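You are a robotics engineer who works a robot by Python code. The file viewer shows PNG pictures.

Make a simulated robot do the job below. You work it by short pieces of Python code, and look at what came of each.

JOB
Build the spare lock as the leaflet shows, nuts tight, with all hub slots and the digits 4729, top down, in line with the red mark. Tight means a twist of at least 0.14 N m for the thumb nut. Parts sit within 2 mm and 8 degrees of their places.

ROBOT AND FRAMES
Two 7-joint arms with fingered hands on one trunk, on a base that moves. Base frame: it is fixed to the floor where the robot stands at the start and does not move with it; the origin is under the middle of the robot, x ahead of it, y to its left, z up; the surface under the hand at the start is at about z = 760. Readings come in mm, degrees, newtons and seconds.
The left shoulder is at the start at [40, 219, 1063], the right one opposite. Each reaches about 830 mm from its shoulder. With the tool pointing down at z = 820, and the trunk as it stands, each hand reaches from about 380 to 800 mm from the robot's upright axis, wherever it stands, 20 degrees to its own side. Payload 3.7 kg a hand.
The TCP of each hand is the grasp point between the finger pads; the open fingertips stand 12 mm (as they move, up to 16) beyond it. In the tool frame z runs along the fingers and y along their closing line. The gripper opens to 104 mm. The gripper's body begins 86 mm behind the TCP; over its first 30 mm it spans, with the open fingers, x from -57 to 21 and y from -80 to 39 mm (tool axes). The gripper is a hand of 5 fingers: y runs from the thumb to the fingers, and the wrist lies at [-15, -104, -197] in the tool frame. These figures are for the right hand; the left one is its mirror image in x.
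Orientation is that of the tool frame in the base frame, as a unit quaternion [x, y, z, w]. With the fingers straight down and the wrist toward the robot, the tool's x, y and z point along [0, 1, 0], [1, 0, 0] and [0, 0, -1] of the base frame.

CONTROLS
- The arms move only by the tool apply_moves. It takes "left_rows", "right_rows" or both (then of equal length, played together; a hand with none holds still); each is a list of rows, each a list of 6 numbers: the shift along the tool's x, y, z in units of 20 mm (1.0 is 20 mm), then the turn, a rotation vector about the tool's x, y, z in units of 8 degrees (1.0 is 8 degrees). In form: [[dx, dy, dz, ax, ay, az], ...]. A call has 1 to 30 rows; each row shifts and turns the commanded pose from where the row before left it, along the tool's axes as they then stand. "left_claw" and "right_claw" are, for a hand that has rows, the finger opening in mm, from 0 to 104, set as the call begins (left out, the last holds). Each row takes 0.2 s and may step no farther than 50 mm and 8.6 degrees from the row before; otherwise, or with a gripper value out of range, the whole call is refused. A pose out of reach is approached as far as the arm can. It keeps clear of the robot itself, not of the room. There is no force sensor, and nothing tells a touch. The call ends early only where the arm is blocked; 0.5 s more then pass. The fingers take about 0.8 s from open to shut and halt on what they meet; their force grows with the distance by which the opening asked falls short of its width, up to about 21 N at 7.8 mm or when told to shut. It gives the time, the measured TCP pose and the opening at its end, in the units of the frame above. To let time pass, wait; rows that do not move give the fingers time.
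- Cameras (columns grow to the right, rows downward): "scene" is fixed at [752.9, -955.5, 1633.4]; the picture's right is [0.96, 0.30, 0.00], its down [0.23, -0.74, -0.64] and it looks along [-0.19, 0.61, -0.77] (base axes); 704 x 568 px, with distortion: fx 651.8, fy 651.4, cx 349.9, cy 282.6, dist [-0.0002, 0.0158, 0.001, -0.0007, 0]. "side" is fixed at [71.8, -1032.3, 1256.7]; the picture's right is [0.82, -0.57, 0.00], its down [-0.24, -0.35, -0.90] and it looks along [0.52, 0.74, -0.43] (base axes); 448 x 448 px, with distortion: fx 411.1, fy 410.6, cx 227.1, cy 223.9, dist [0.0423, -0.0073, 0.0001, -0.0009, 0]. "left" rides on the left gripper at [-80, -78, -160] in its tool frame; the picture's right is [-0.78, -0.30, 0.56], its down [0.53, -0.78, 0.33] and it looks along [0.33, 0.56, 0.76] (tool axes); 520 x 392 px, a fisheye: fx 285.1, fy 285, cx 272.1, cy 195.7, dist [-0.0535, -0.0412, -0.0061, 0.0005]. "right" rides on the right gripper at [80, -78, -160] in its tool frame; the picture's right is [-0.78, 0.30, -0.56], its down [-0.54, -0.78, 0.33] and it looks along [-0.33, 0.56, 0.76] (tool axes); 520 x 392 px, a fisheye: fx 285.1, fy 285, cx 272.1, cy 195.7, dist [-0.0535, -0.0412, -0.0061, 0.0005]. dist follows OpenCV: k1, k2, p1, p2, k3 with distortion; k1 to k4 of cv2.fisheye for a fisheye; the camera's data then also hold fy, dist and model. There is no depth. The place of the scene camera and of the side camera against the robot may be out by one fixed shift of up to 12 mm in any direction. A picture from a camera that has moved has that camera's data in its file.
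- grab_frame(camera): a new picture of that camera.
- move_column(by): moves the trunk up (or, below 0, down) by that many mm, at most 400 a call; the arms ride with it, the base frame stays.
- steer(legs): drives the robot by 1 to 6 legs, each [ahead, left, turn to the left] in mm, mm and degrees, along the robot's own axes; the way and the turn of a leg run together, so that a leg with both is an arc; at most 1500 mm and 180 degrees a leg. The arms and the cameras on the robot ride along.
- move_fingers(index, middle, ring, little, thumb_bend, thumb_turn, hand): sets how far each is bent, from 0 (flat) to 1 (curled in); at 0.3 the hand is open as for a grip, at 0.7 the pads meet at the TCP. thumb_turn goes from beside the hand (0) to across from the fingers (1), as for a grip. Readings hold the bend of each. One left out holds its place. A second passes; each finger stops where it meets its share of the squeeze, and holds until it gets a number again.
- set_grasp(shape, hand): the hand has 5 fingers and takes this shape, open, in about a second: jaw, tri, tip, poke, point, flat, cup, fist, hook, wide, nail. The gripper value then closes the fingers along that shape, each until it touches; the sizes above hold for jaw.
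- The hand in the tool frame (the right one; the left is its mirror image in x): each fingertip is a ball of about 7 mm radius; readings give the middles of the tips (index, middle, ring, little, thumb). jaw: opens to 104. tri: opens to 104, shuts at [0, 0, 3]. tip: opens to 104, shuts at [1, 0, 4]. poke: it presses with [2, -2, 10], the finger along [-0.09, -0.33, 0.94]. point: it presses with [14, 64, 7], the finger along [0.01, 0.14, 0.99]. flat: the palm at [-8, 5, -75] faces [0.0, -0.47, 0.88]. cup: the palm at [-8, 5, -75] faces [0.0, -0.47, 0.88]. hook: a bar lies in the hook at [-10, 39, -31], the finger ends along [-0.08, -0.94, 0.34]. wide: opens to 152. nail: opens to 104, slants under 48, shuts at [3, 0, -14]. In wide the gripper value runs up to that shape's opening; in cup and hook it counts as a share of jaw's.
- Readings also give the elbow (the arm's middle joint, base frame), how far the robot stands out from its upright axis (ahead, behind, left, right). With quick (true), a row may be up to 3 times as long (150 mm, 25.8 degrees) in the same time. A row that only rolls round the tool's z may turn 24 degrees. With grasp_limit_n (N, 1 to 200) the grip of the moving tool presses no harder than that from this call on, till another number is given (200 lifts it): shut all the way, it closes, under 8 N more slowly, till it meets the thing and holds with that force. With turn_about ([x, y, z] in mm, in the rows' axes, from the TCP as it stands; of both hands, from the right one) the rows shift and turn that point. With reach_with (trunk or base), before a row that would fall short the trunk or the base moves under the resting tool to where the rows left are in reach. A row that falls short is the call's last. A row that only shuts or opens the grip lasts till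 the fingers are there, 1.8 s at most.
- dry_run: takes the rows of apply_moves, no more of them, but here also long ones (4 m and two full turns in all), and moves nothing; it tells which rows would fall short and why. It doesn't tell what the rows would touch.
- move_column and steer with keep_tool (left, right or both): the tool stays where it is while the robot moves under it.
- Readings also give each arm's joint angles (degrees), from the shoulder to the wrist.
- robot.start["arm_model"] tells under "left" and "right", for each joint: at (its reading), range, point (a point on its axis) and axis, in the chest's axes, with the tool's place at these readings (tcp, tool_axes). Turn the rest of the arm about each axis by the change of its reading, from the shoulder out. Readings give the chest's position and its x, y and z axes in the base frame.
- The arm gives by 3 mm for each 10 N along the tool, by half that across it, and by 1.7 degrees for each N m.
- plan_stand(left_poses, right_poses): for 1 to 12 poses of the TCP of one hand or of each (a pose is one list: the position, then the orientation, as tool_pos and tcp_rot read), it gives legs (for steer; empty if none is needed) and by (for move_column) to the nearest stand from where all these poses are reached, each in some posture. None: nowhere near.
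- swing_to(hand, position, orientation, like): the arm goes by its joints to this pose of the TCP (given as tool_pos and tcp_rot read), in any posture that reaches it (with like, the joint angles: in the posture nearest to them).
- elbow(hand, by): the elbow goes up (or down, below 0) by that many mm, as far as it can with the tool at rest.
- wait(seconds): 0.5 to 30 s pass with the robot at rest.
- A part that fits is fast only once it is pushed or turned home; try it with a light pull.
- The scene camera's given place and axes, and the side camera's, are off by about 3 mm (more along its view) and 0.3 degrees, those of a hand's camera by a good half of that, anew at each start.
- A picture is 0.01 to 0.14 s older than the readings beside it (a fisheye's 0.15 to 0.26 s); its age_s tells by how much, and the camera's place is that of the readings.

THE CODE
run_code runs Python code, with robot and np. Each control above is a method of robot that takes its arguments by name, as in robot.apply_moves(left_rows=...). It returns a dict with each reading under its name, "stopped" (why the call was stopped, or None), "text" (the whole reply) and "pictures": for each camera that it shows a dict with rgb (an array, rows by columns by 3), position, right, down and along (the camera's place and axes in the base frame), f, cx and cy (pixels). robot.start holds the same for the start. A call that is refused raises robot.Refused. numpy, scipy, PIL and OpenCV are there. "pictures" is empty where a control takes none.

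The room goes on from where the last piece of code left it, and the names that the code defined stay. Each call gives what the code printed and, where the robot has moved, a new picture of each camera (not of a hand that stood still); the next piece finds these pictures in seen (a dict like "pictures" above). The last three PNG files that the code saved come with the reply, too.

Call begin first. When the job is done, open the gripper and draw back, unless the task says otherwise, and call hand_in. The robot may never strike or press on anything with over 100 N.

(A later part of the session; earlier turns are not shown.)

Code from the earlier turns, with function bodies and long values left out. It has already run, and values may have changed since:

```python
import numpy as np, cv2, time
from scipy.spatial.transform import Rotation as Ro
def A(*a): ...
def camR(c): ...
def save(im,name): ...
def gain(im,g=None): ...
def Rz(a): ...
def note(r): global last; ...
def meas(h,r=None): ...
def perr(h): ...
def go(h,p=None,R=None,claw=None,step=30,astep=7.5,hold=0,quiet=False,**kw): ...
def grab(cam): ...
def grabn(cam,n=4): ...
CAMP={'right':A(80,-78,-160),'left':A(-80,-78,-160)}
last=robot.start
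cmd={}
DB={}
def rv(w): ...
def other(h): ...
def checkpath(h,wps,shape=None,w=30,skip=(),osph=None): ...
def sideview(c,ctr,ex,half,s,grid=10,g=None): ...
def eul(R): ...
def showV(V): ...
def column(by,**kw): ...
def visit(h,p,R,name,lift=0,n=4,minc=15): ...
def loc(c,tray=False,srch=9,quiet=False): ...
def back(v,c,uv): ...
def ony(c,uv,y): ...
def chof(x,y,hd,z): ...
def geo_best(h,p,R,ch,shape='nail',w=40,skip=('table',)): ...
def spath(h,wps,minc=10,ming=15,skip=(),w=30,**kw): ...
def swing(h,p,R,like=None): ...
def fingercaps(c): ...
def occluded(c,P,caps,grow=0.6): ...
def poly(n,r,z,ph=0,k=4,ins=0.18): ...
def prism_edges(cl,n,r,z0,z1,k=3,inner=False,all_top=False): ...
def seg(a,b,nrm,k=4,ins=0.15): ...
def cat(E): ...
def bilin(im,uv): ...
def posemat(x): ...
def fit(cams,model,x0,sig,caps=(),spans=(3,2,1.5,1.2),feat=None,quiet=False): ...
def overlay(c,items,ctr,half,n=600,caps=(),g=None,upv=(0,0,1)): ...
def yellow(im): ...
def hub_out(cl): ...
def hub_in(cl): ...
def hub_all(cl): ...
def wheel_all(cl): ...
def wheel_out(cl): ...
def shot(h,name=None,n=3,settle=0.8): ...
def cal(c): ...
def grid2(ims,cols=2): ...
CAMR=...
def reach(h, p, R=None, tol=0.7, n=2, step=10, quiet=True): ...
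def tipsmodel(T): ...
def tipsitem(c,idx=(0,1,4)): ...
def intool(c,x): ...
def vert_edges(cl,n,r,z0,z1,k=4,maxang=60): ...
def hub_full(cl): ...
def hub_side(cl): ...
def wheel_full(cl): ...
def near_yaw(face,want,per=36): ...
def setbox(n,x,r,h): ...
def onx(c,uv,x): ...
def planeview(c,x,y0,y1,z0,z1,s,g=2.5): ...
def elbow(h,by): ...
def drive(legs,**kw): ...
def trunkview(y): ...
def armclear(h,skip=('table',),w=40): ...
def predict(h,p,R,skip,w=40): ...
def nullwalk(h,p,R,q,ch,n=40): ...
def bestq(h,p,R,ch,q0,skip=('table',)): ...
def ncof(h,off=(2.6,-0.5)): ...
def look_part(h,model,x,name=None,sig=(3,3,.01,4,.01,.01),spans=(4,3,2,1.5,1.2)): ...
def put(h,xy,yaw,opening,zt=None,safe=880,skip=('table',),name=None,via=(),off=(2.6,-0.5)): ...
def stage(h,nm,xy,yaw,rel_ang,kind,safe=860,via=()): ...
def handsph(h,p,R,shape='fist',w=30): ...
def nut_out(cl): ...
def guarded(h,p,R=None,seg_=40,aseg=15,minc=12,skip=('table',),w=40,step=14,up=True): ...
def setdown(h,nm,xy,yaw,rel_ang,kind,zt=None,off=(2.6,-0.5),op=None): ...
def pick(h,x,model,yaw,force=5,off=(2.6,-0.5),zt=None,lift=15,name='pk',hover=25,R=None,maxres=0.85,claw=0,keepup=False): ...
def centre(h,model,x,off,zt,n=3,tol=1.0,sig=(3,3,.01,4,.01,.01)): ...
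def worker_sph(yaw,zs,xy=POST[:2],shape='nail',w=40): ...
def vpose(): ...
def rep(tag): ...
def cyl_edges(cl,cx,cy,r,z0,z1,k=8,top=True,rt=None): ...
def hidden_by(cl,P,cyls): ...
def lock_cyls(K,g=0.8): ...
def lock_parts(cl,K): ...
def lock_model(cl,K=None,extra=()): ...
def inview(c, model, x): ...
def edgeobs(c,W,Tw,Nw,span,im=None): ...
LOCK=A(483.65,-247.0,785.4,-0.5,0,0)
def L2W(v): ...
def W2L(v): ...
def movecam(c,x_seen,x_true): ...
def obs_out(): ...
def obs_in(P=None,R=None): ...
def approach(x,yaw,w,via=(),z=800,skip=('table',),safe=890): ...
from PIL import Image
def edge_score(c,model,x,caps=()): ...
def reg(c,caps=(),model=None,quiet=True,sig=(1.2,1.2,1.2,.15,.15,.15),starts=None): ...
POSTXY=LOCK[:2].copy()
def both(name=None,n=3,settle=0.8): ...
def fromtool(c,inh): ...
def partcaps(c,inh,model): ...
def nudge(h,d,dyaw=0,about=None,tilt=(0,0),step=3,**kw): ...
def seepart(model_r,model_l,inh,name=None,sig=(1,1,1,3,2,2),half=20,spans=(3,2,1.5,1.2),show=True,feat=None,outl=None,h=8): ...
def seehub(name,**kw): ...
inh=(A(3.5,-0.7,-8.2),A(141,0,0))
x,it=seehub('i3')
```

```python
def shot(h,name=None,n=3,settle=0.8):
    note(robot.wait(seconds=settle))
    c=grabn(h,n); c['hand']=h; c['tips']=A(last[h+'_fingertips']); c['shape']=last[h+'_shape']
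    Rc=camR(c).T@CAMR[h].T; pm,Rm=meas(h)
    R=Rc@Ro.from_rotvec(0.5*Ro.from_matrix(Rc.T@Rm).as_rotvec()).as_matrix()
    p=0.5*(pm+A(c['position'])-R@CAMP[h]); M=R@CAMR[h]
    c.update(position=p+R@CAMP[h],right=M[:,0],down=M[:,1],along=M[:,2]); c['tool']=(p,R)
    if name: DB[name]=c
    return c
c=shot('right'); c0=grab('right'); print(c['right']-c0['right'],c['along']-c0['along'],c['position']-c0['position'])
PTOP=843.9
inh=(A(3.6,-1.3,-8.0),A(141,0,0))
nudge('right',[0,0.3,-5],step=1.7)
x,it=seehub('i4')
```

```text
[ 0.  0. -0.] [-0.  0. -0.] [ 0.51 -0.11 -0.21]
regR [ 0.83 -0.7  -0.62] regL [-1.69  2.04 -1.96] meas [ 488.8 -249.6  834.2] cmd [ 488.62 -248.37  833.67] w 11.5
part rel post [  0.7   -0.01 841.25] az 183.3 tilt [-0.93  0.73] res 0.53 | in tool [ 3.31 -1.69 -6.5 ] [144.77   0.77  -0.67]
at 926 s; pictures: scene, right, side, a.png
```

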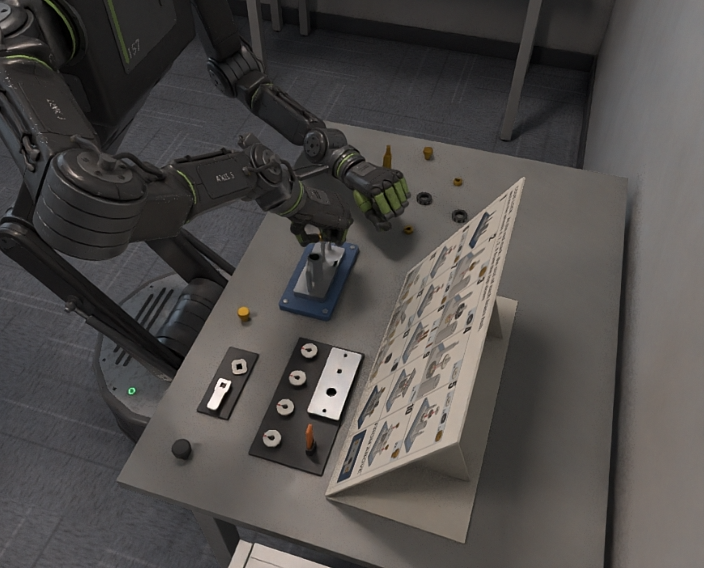

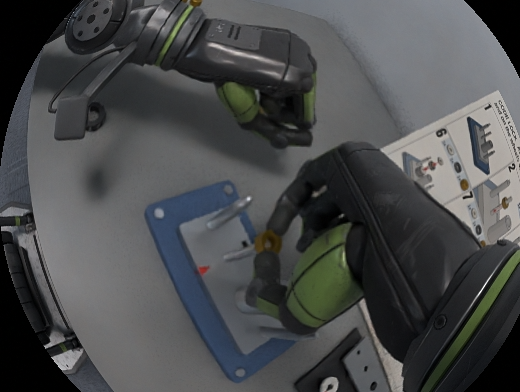

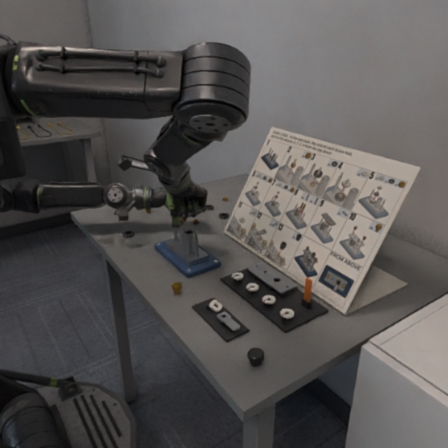

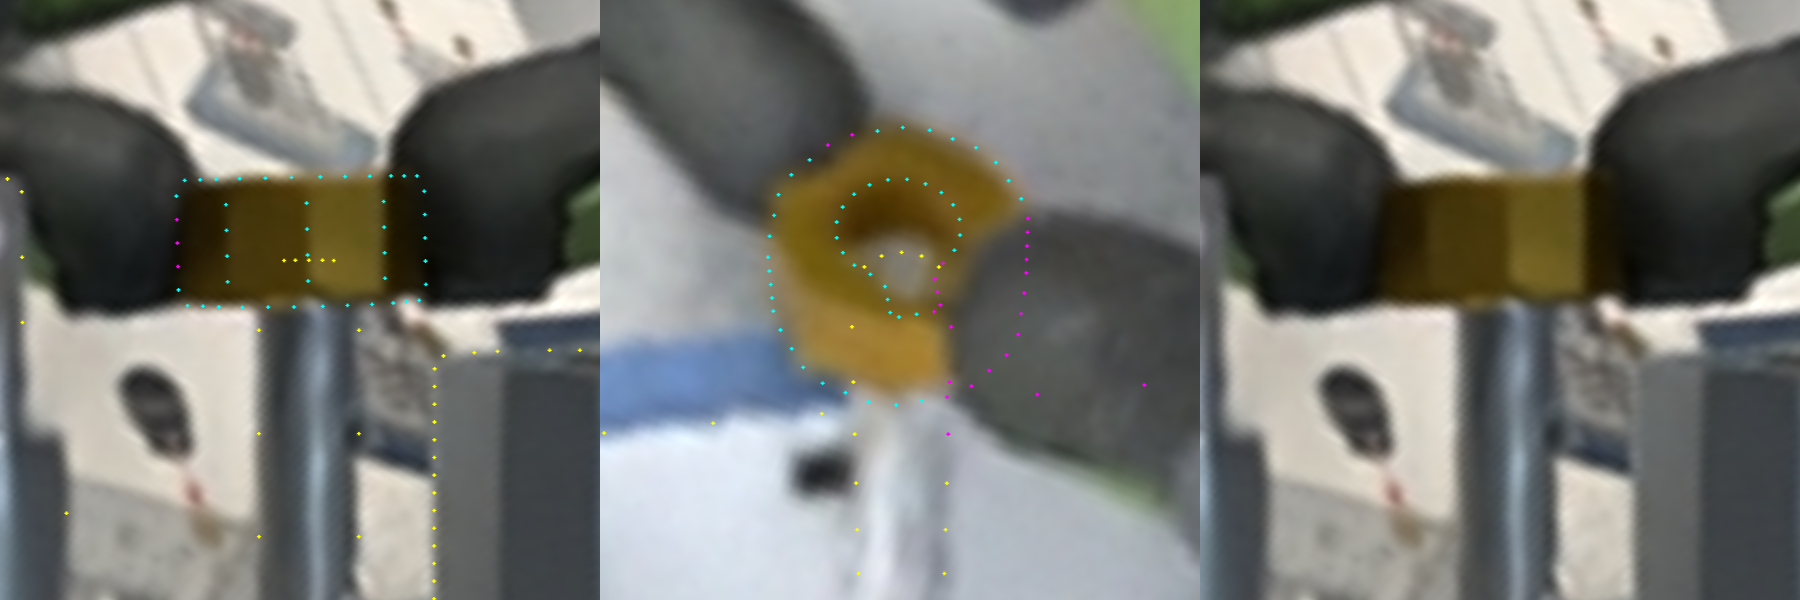

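```python
nudge('right',[-0.4,0,-5],-1.2,step=1.7)
x,it=seehub('i5'); a1=np.array(Image.open('a.png'))
nudge('right',[0,0,-4.5],0,step=1.5)
x,it=seehub('i6'); a2=np.array(Image.open('a.png'))
save(np.vstack([a1,a2]),'a.png')
```

```text
regR [ 0.78 -1.05 -0.32] regL [-1.72  2.02 -1.87] meas [ 487.5 -249.1  828.4] cmd [ 488.18 -248.41  828.67] w 11.5
part rel post [ -0.68  -0.39 836.32] az 175.4 tilt [-1.79  1.72] res 0.63 | in tool [ 3.07 -2.6  -6.88] [138.18   1.91  -0.61]
regR [-0.16 -1.04 -1.09] regL [-1.72  2.04 -1.89] meas [ 486.5 -250.1  824.2] cmd [ 488.18 -248.41  824.17] w 11.4
part rel post [  0.26   0.23 831.68] az 180.9 tilt [ 0.32 -0.16] res 0.62 | in tool [ 3.11 -1.82 -6.56] [143.71  -0.79  -0.03]
at 931 s; pictures: scene, right, side, a.png
```

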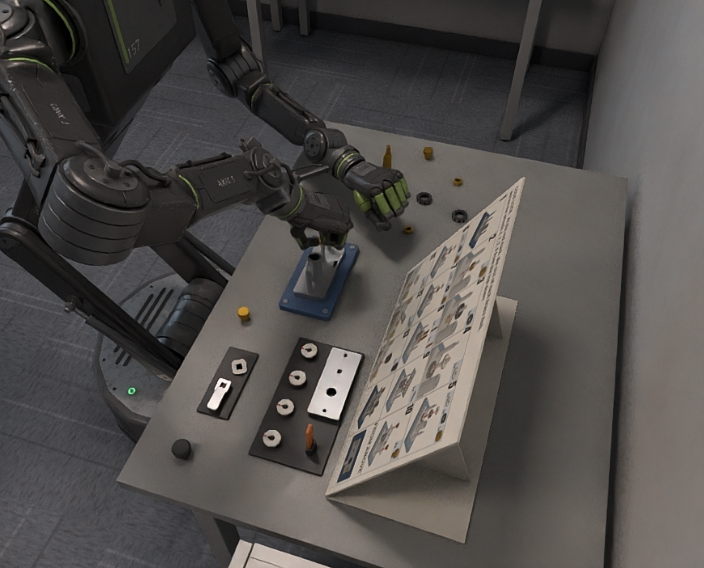

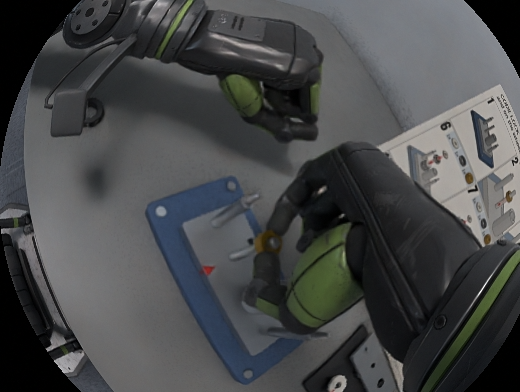

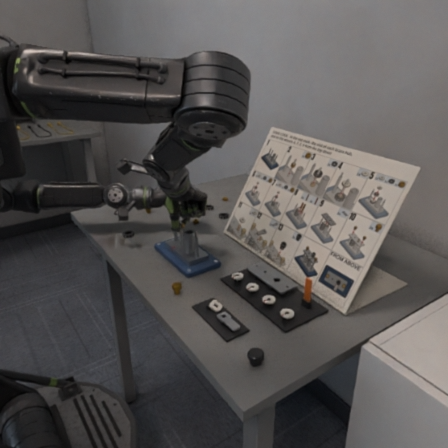

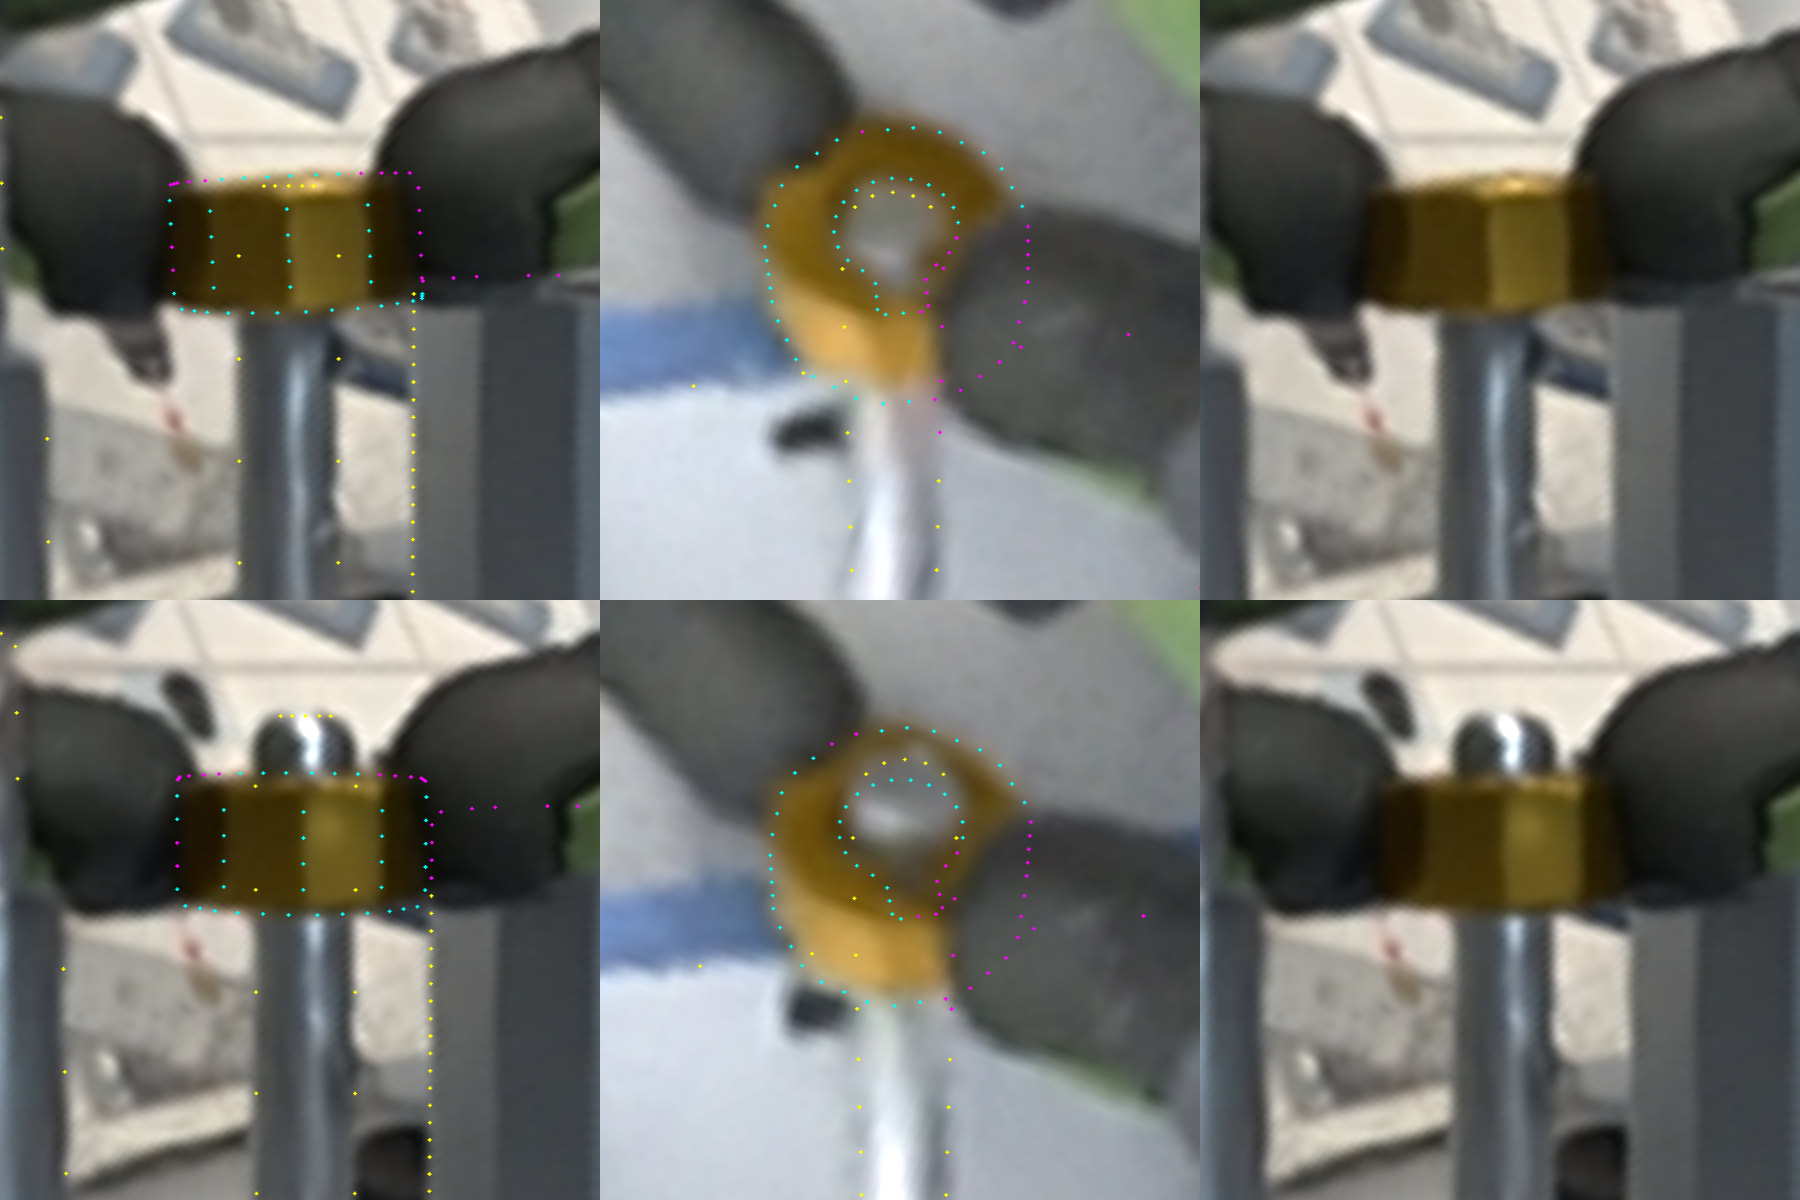

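```python
inh=(A(3.2,-1.8,-6.7),A(143,0,0))
def descend(see,steps,name,tol=1.3,ttol=5,gainxy=0.6):
    ims=[]; z0=inh[0][2]; dxy=A(0,0)
    for k,dz in enumerate(steps):
        nudge('right',[*dxy,-dz],step=1.6)
        x,it=see(name+str(k)); ims.append(np.array(Image.open('a.png').convert('RGB'))[:,600:])
        dxy=-gainxy*(x[:2]-POSTXY).clip(-1,1)*0
        if abs(it[0][2]-z0)>tol or np.hypot(*x[4:])>ttol: print('CHECK'); break
    save(cv2.resize(grid2(ims,2 if len(ims)>1 else 1),None,fx=.75,fy=.75,interpolation=cv2.INTER_AREA),'a.png'); return x,it
x,it=descend(seehub,[6,6,6,5],'i7')
```

```text
regR [ 0.16 -0.56 -0.75] regL [-1.61  2.04 -1.86] meas [ 486.9 -248.9  818.3] cmd [ 488.18 -248.41  818.17] w 11.4
part rel post [  0.37   0.19 825.49] az 183.1 tilt [0.16 1.07] res 0.50 | in tool [ 2.66 -1.79 -6.73] [145.82   0.24   0.48]
regR [ 0.37 -0.02 -0.34] regL [-1.62  2.01 -1.87] meas [ 486.7 -247.8  811.8] cmd [ 488.18 -248.41  812.17] w 11.3
part rel post [  0.57  -0.43 819.46] az 184.8 tilt [-0.06  3.07] res 0.56 | in tool [ 2.11 -1.7  -7.12] [147.48   1.93   1.7 ]
regR [ 0.42  0.03 -1.57] regL [-1.99  2.16 -1.69] meas [ 487.4 -248.7  803.9] cmd [ 488.18 -248.41  806.17] w 11.4
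part rel post [  0.4   -0.23 813.08] az 184.0 tilt [0.35 1.09] res 0.43 | in tool [ 2.98 -1.11 -7.04] [146.85   0.16   0.83]
regR [ 0.57 -0.31 -1.66] regL [-1.62  2.02 -1.94] meas [ 487.3 -248.9  800. ] cmd [ 488.18 -248.41  801.17] w 11.3
part rel post [  0.53   0.   808.48] az 183.5 tilt [1.14 2.  ] res 0.51 | in tool [ 2.9  -1.16 -6.67] [146.31   0.33   1.92]
at 940 s; pictures: scene, right, side, a.png
```

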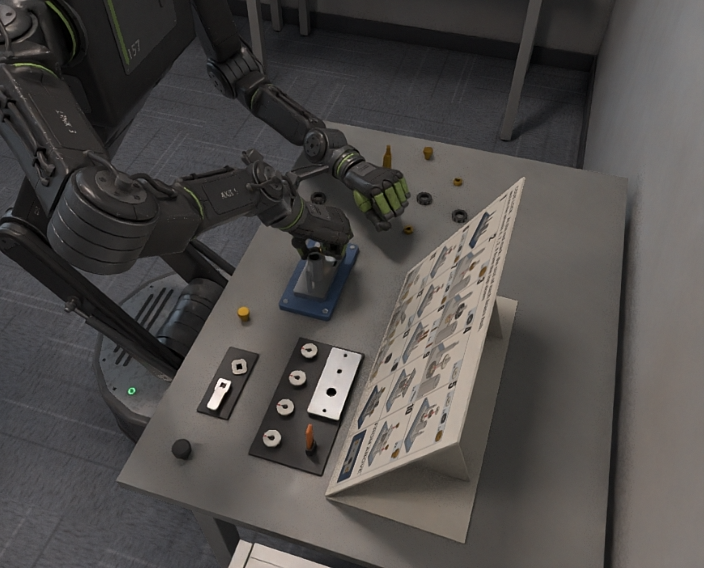

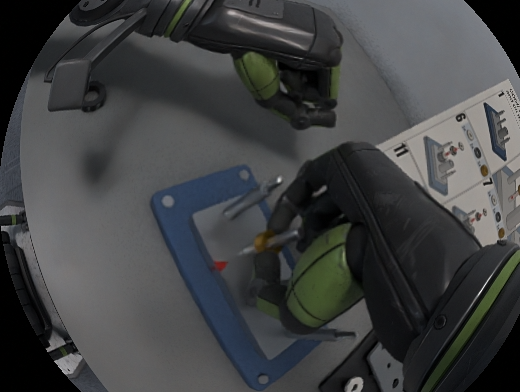

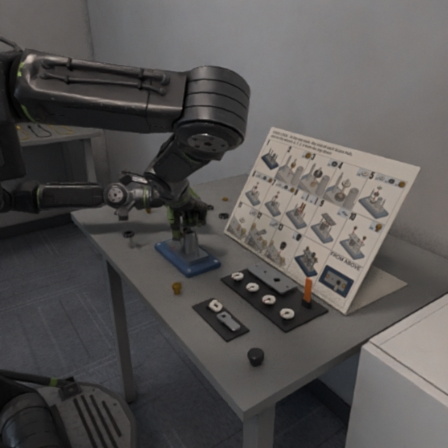

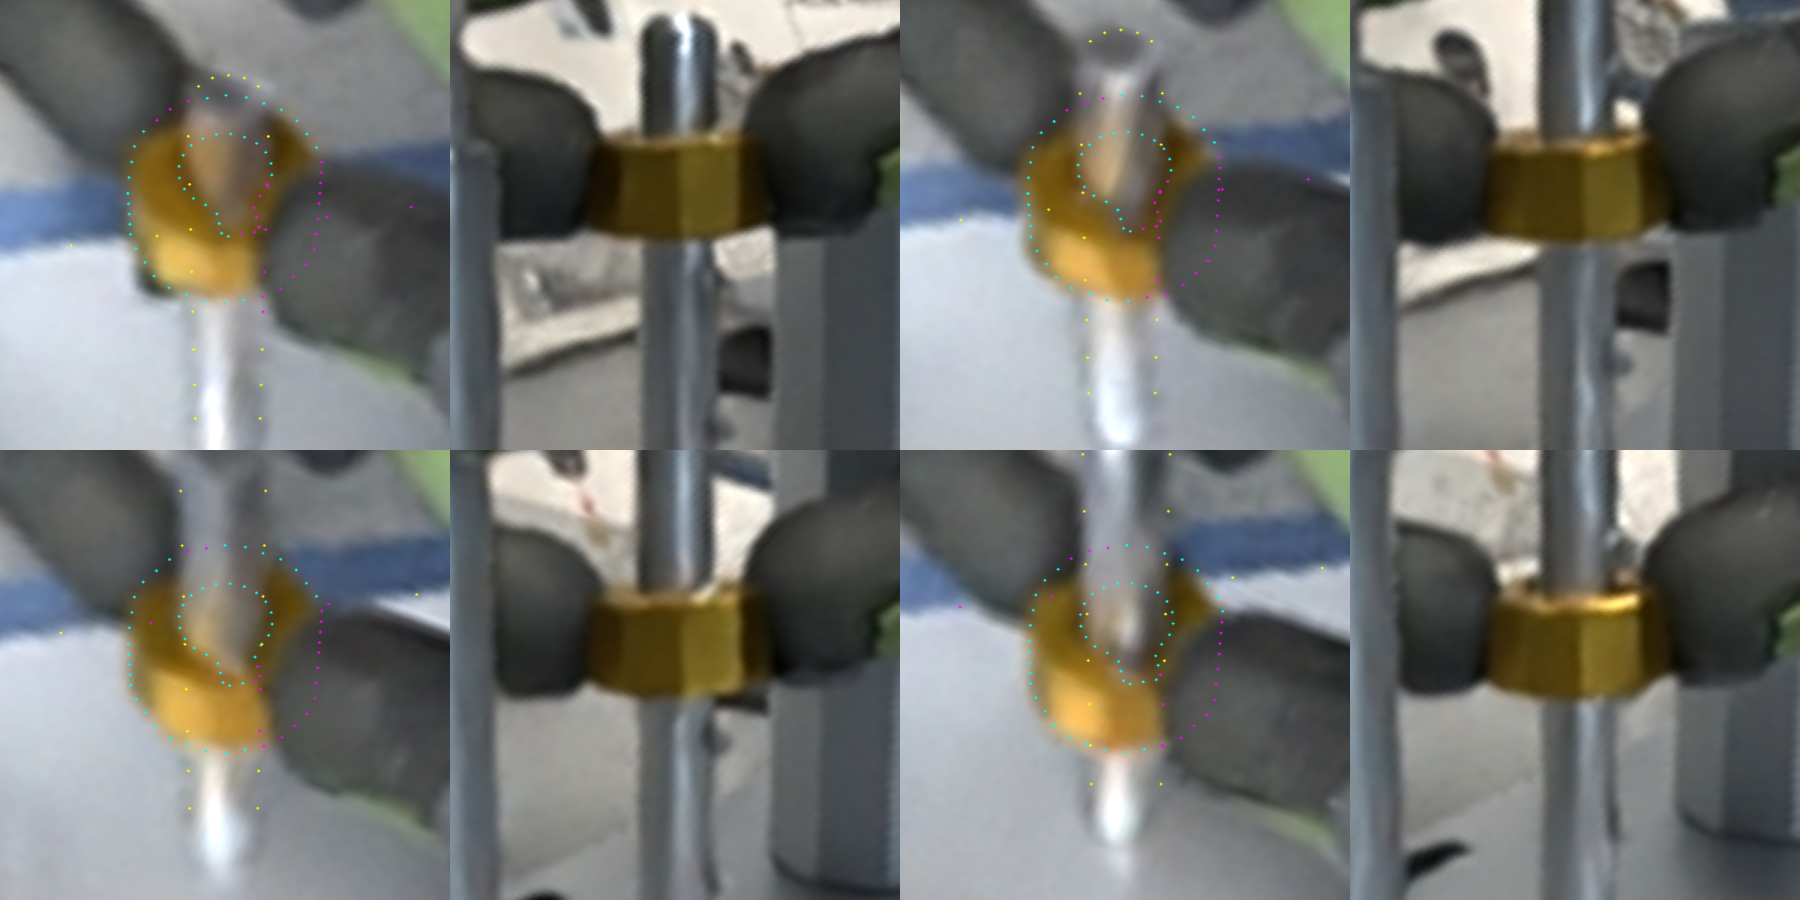

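```python
def wide(cl=None,ctr=(483.65,-250,825),half=50):
    cl=seepart.c[1] if cl is None else cl
    s=grabn('scene',3); d=grabn('side',3)
    return np.hstack([overlay(cl,[],A(ctr),half,700),overlay(s,[],A(ctr),70,550).repeat(1,0)[:550].tolist() and cv2.resize(overlay(s,[],A(ctr),70,700),(700,700)),overlay(d,[],A(ctr),80,700)])
save(wide(),'a.png')
print(np.round(A(last['right_fingertips']),1))
p,R=meas('right'); print(np.round(p+A(last['right_fingertips'])@R.T,1))
```

```text
[[  2.9  11.4 -14.3]
 [ -7.1  -3.1 -56.8]
 [-25.5  -4.5 -64.4]
 [-36.2  -6.9 -68.7]
 [  1.8 -15.5 -15. ]]
[[ 494.7 -239.7  814.2]
 [ 489.6 -256.3  856.8]
 [ 499.6 -271.8  864.4]
 [ 504.2 -281.7  868.7]
 [ 474.  -256.8  815.1]]
at 940 s; pictures: none, as the robot has not moved
```

View /workdir/runs/start0/a.png

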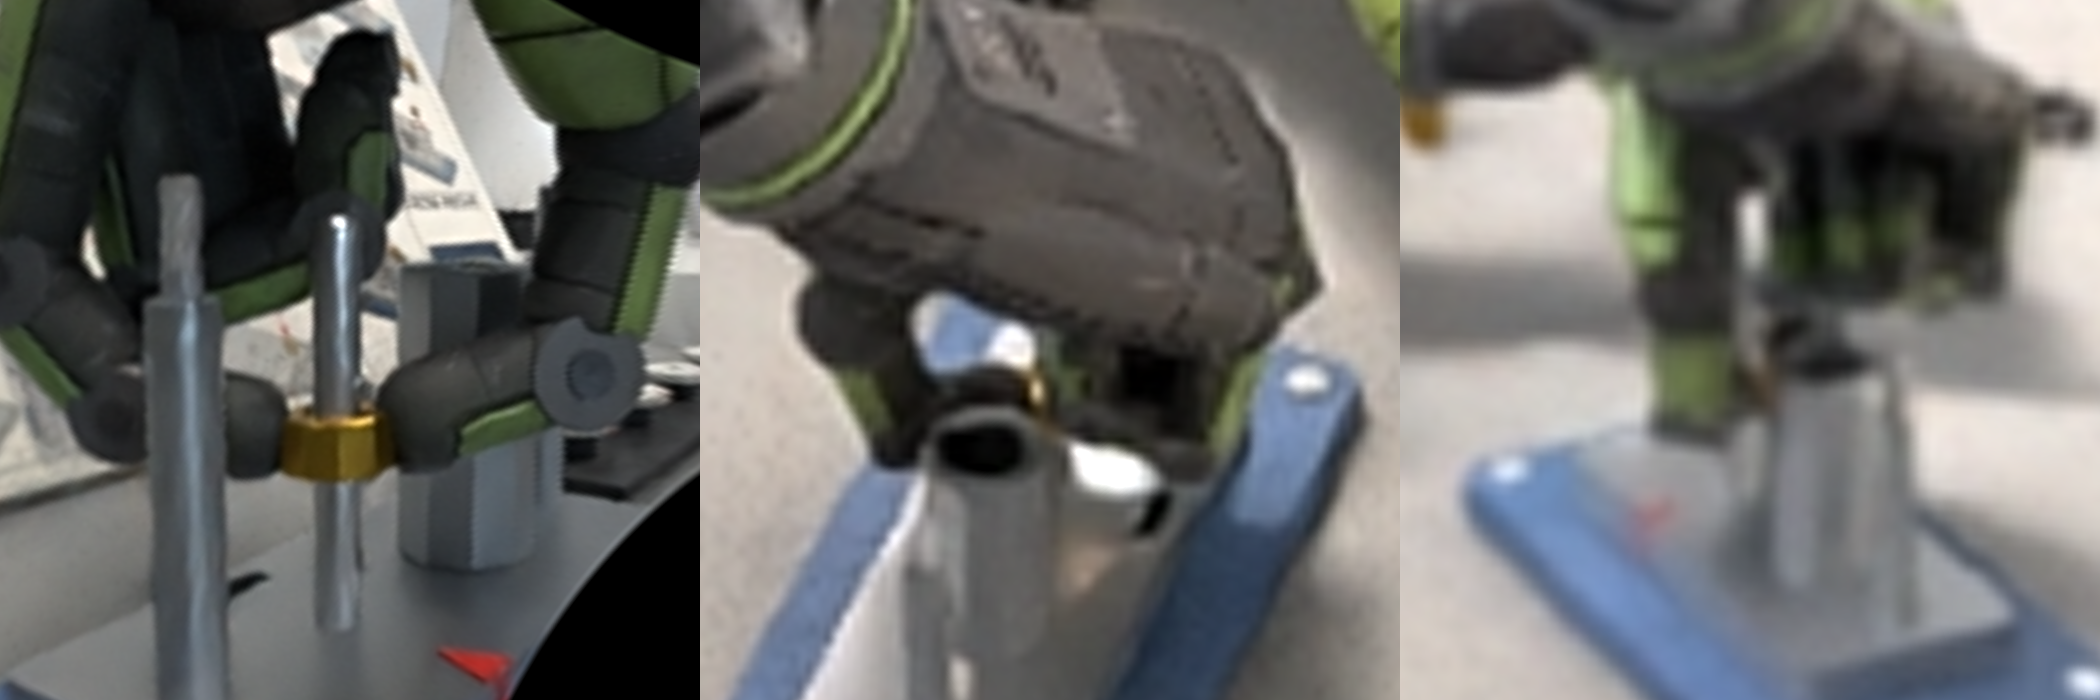

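```python
nudge('right',[-0.3,0,-1.5],-1.0)
x,it=descend(seehub,[5,5],'i8')
a1=np.array(Image.open('a.png').convert('RGB')); save(wide(),'b.png')
```

```text
regR [ 0.39  0.42 -0.41] regL [-1.6   1.94 -1.96] meas [ 487.9 -248.1  795.5] cmd [ 487.85 -248.45  794.67] w 11.3
part rel post [  0.23  -0.   802.46] az 181.6 tilt [0.73 1.6 ] res 0.49 | in tool [ 2.56 -1.81 -7.18] [145.35   0.32   1.32]
regR [ 0.32 -1.16 -0.17] regL [-1.61  2.04 -1.91] meas [ 487.2 -249.7  789.7] cmd [ 487.85 -248.45  789.67] w 11.3
part rel post [ -0.13  -0.21 799.24] az 180.1 tilt [-0.58  3.8 ] res 0.49 | in tool [ 3.09 -2.63 -8.55] [143.65   2.9    1.66]
CHECK
at 946 s; pictures: scene, right, side, a.png
```

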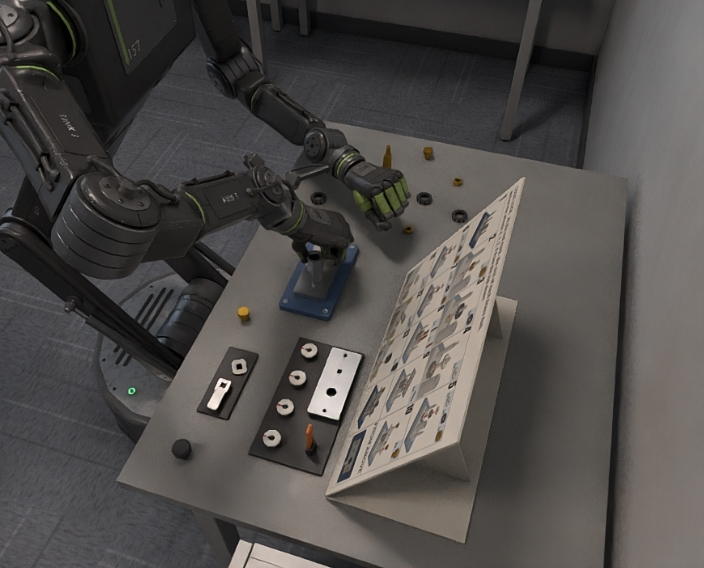

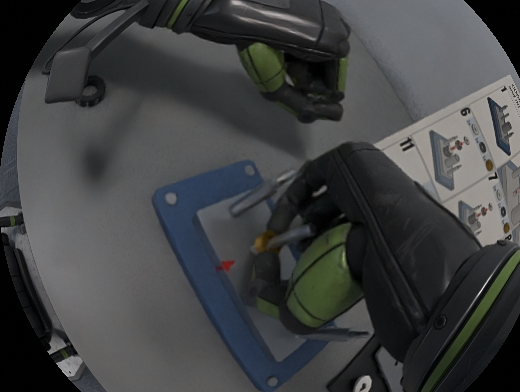

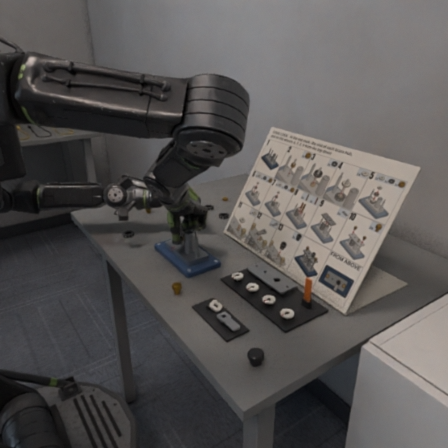

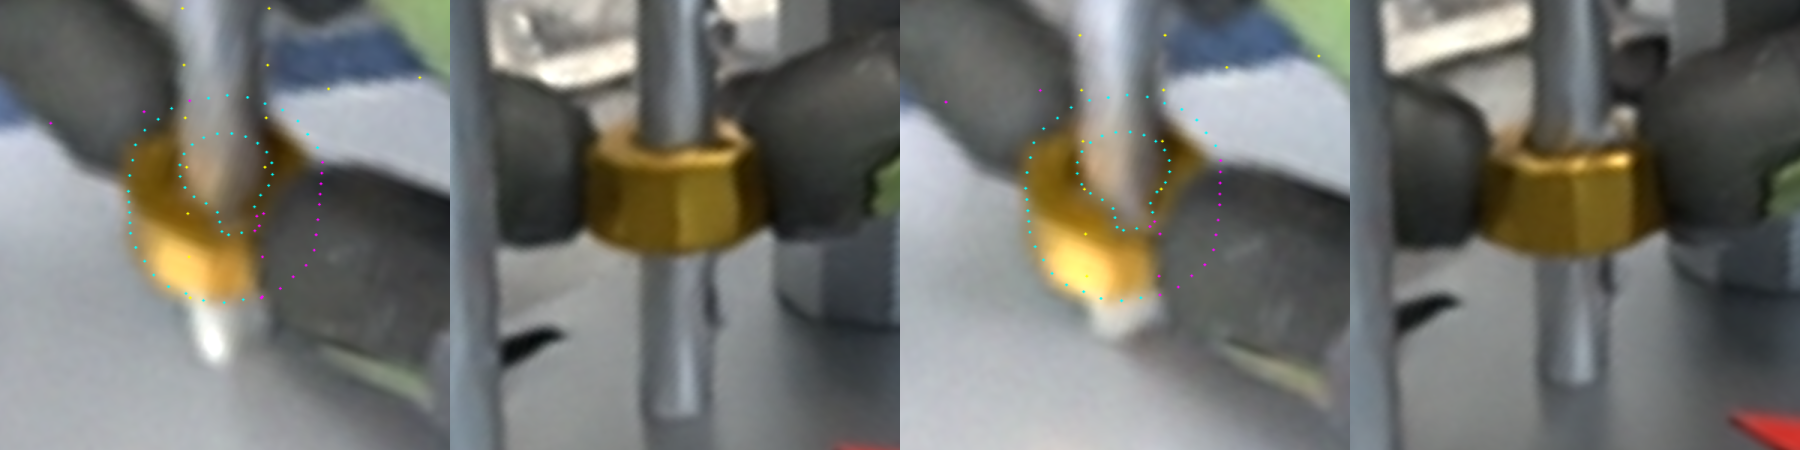

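View /workdir/runs/start0/b.png

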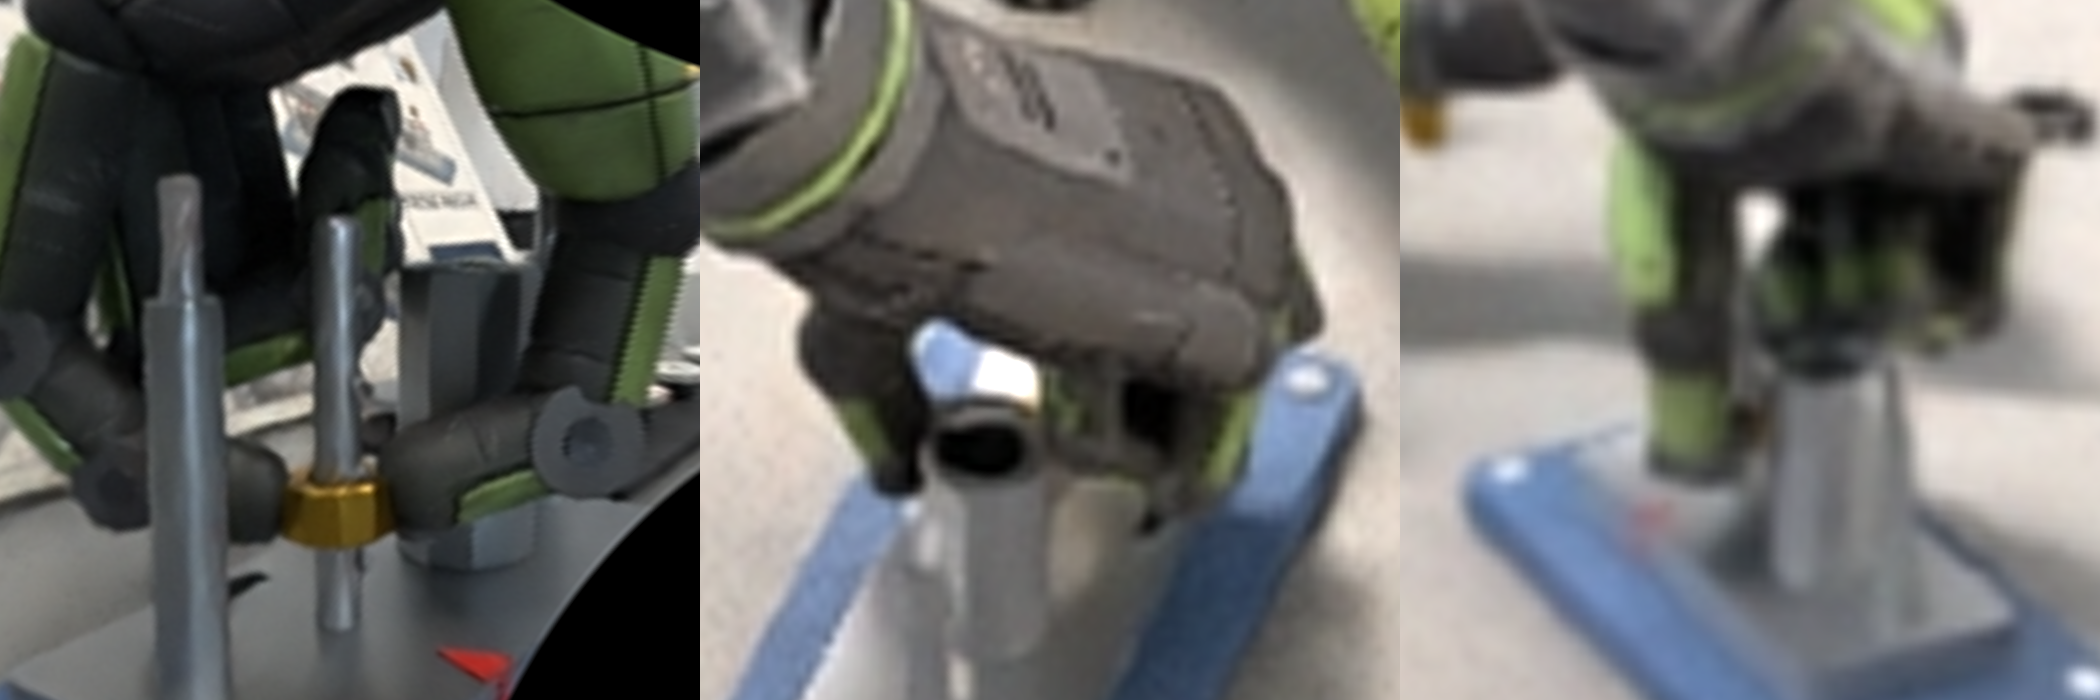

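```python
for n in ['i72r','i73r','i80r','i81r']:
    c=DB[n]; y=yellow(c['rgb'].astype(np.float32))[225:258,250:288]; w=(y-40).clip(0); yy,xx=np.mgrid[225:258,250:288]
    print(n,c['tool'][0],eul(c['tool'][1]),round((w*xx).sum()/w.sum(),1),round((w*yy).sum()/w.sum(),1),c['tips'].ravel())
print({k:last[k] for k in last if k.startswith('right') and 'finger' in k})
ims=[cv2.resize(gain(DB[n]['rgb'][170:330,200:360]),None,fx=4.5,fy=4.5,interpolation=cv2.INTER_CUBIC) for n in ['i80r','i81r']]
ims2=[cv2.resize(gain(DB[n]['rgb'][20:200,340:520]),None,fx=4,fy=4,interpolation=cv2.INTER_CUBIC) for n in ['i80l','i81l']]
save(np.vstack([np.hstack(ims),np.hstack(ims2)]),'a.png')
```

```text
i72r [ 487.11 -248.95  804.45] [37.19 -0.48  0.18] 264.0 241.4 [  2.9  11.4 -14.3  -7.1  -3.1 -56.8 -25.5  -4.5 -64.4 -36.2  -6.9 -68.7   1.8 -14.7 -15.4]
i73r [ 487.34 -248.97  800.13] [37.15 -0.46  0.22] 263.5 240.4 [  2.9  11.4 -14.3  -7.1  -3.1 -56.8 -25.5  -4.5 -64.4 -36.2  -6.9 -68.7   1.8 -15.5 -15. ]
i80r [ 487.16 -247.62  794.85] [36.27 -0.44  0.29] 263.9 240.4 [  3.9  12.4 -14.3  -7.1  -3.1 -56.8 -25.5  -4.5 -64.4 -36.2  -6.9 -68.7   1.8 -15.5 -15. ]
i81r [ 487.72 -249.33  790.48] [36.33 -0.53  0.24] 264.2 240.2 [  3.9  12.4 -14.3  -7.1  -3.1 -56.8 -25.5  -4.5 -64.4 -36.2  -6.9 -68.7   1.8 -15.5 -15. ]
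{'right_fingertips': [[3.9, 12.4, -14.3], [-7.1, -3.1, -56.8], [-25.5, -4.5, -64.4], [-36.2, -6.9, -68.7], [1.8, -15.5, -15.0]]}
at 946 s; pictures: a.png
```

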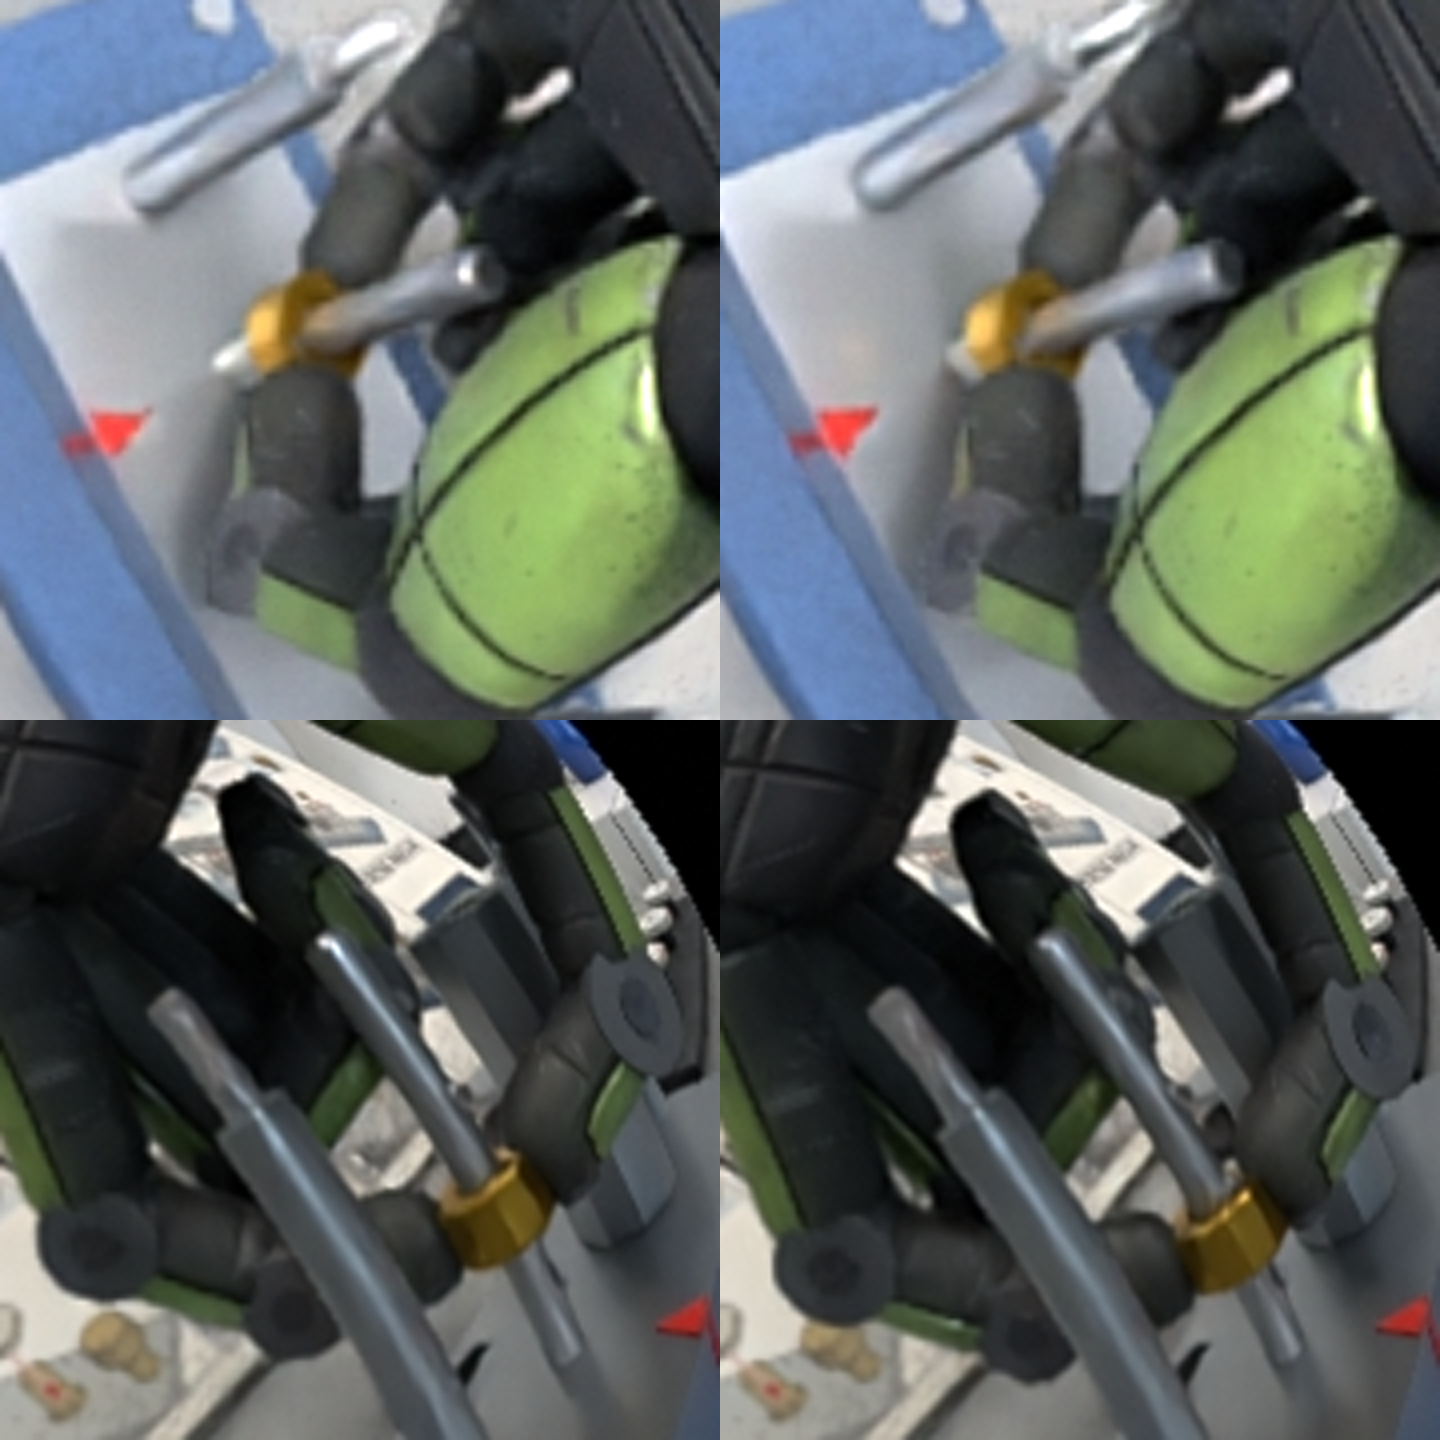

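```python
inh=(A(2.9,-1.8,-7.3),A(145,0,0))
def tilt(h='right'): return np.round(perr(h)[1],2)
for k,dz in enumerate([4,4]):
    x,it=descend(seehub,[dz],'i9%d'%k,tol=2); print('tilt',tilt(),np.round(A(last['right_fingertips'])[1:4].ravel(),1))
    if k==0: a1=np.array(Image.open('a.png').convert('RGB'))
    if abs(it[0][2]+7.3)>2: break
save(np.hstack([a1,np.array(Image.open('a.png').convert('RGB'))]),'a.png'); save(wide(),'b.png')
```

```text
regR [ 0.21 -1.38  0.5 ] regL [-1.65  1.97 -1.94] meas [ 487.6 -249.7  787.2] cmd [ 487.85 -248.45  785.67] w 11.3
part rel post [ -0.35  -0.34 795.18] az 178.2 tilt [-1.35  3.95] res 0.55 | in tool [ 2.91 -3.15 -8.49] [141.78   3.31   1.21]
tilt [-0.2   0.62 -0.05] [ -7.1  -3.1 -56.8 -25.3  -4.  -64.5 -36.1  -5.4 -69.1]
regR [ 0.25 -0.01  0.21] regL [-1.49  1.77 -1.91] meas [ 487.1 -247.9  782.7] cmd [ 487.85 -248.45  781.67] w 11.3
part rel post [ -0.17  -0.4  791.09] az 179.8 tilt [0.66 2.33] res 0.54 | in tool [ 2.2  -2.44 -8.01] [143.39   0.71   1.83]
tilt [-0.3   0.67  0.21] [ -7.1  -3.1 -56.8 -25.3  -4.  -64.5 -36.1  -5.4 -69.1]
at 950 s; pictures: scene, right, side, a.png
```

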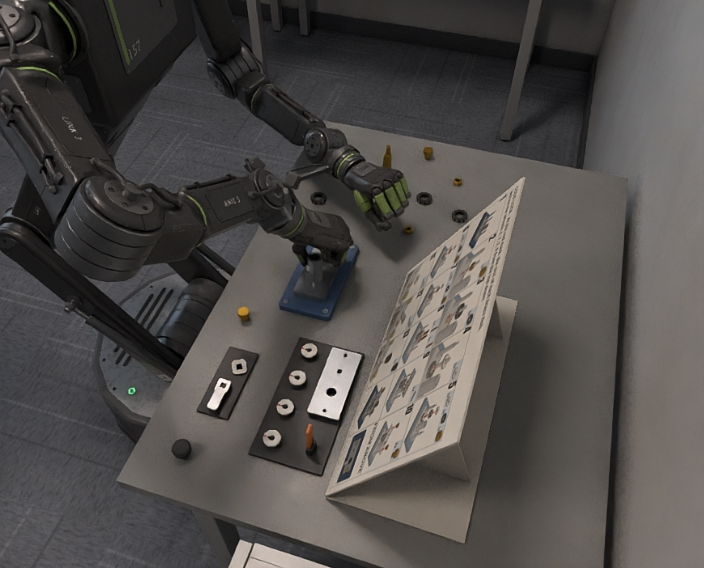

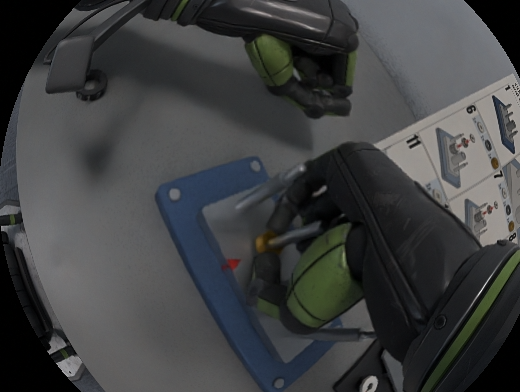

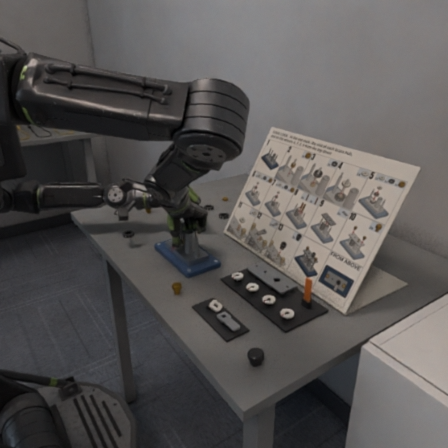

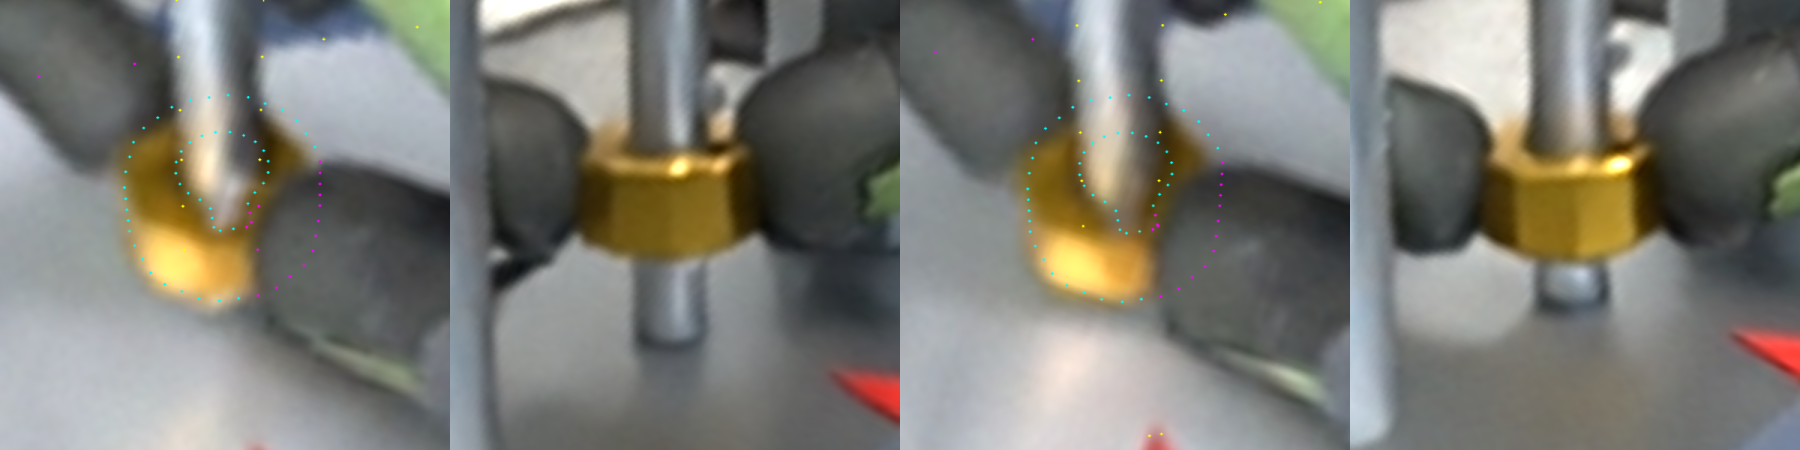

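```python
x,it=descend(seehub,[4.5],'i10',tol=2); print('tilt',tilt(),np.round(A(last['right_fingertips'])[1:4].ravel(),1))
save(np.vstack([cv2.resize(np.array(Image.open('a.png').convert('RGB')),(2100,1050))[200:900],wide()]),'a.png')
```

```text
regR [-0.26  0.39 -0.2 ] regL [-1.68  1.89 -1.72] meas [ 485.9 -248.3  777.7] cmd [ 487.85 -248.45  777.17] w 11.3
part rel post [ -0.03  -0.04 784.82] az 183.5 tilt [-0.93  0.65] res 0.55 | in tool [ 2.49 -2.11 -6.89] [147.08   0.38  -0.57]
tilt [-0.2   0.62  0.06] [ -7.1  -3.1 -56.8 -25.3  -4.  -64.5 -36.1  -5.4 -69.1]
at 952 s; pictures: scene, right, side
```

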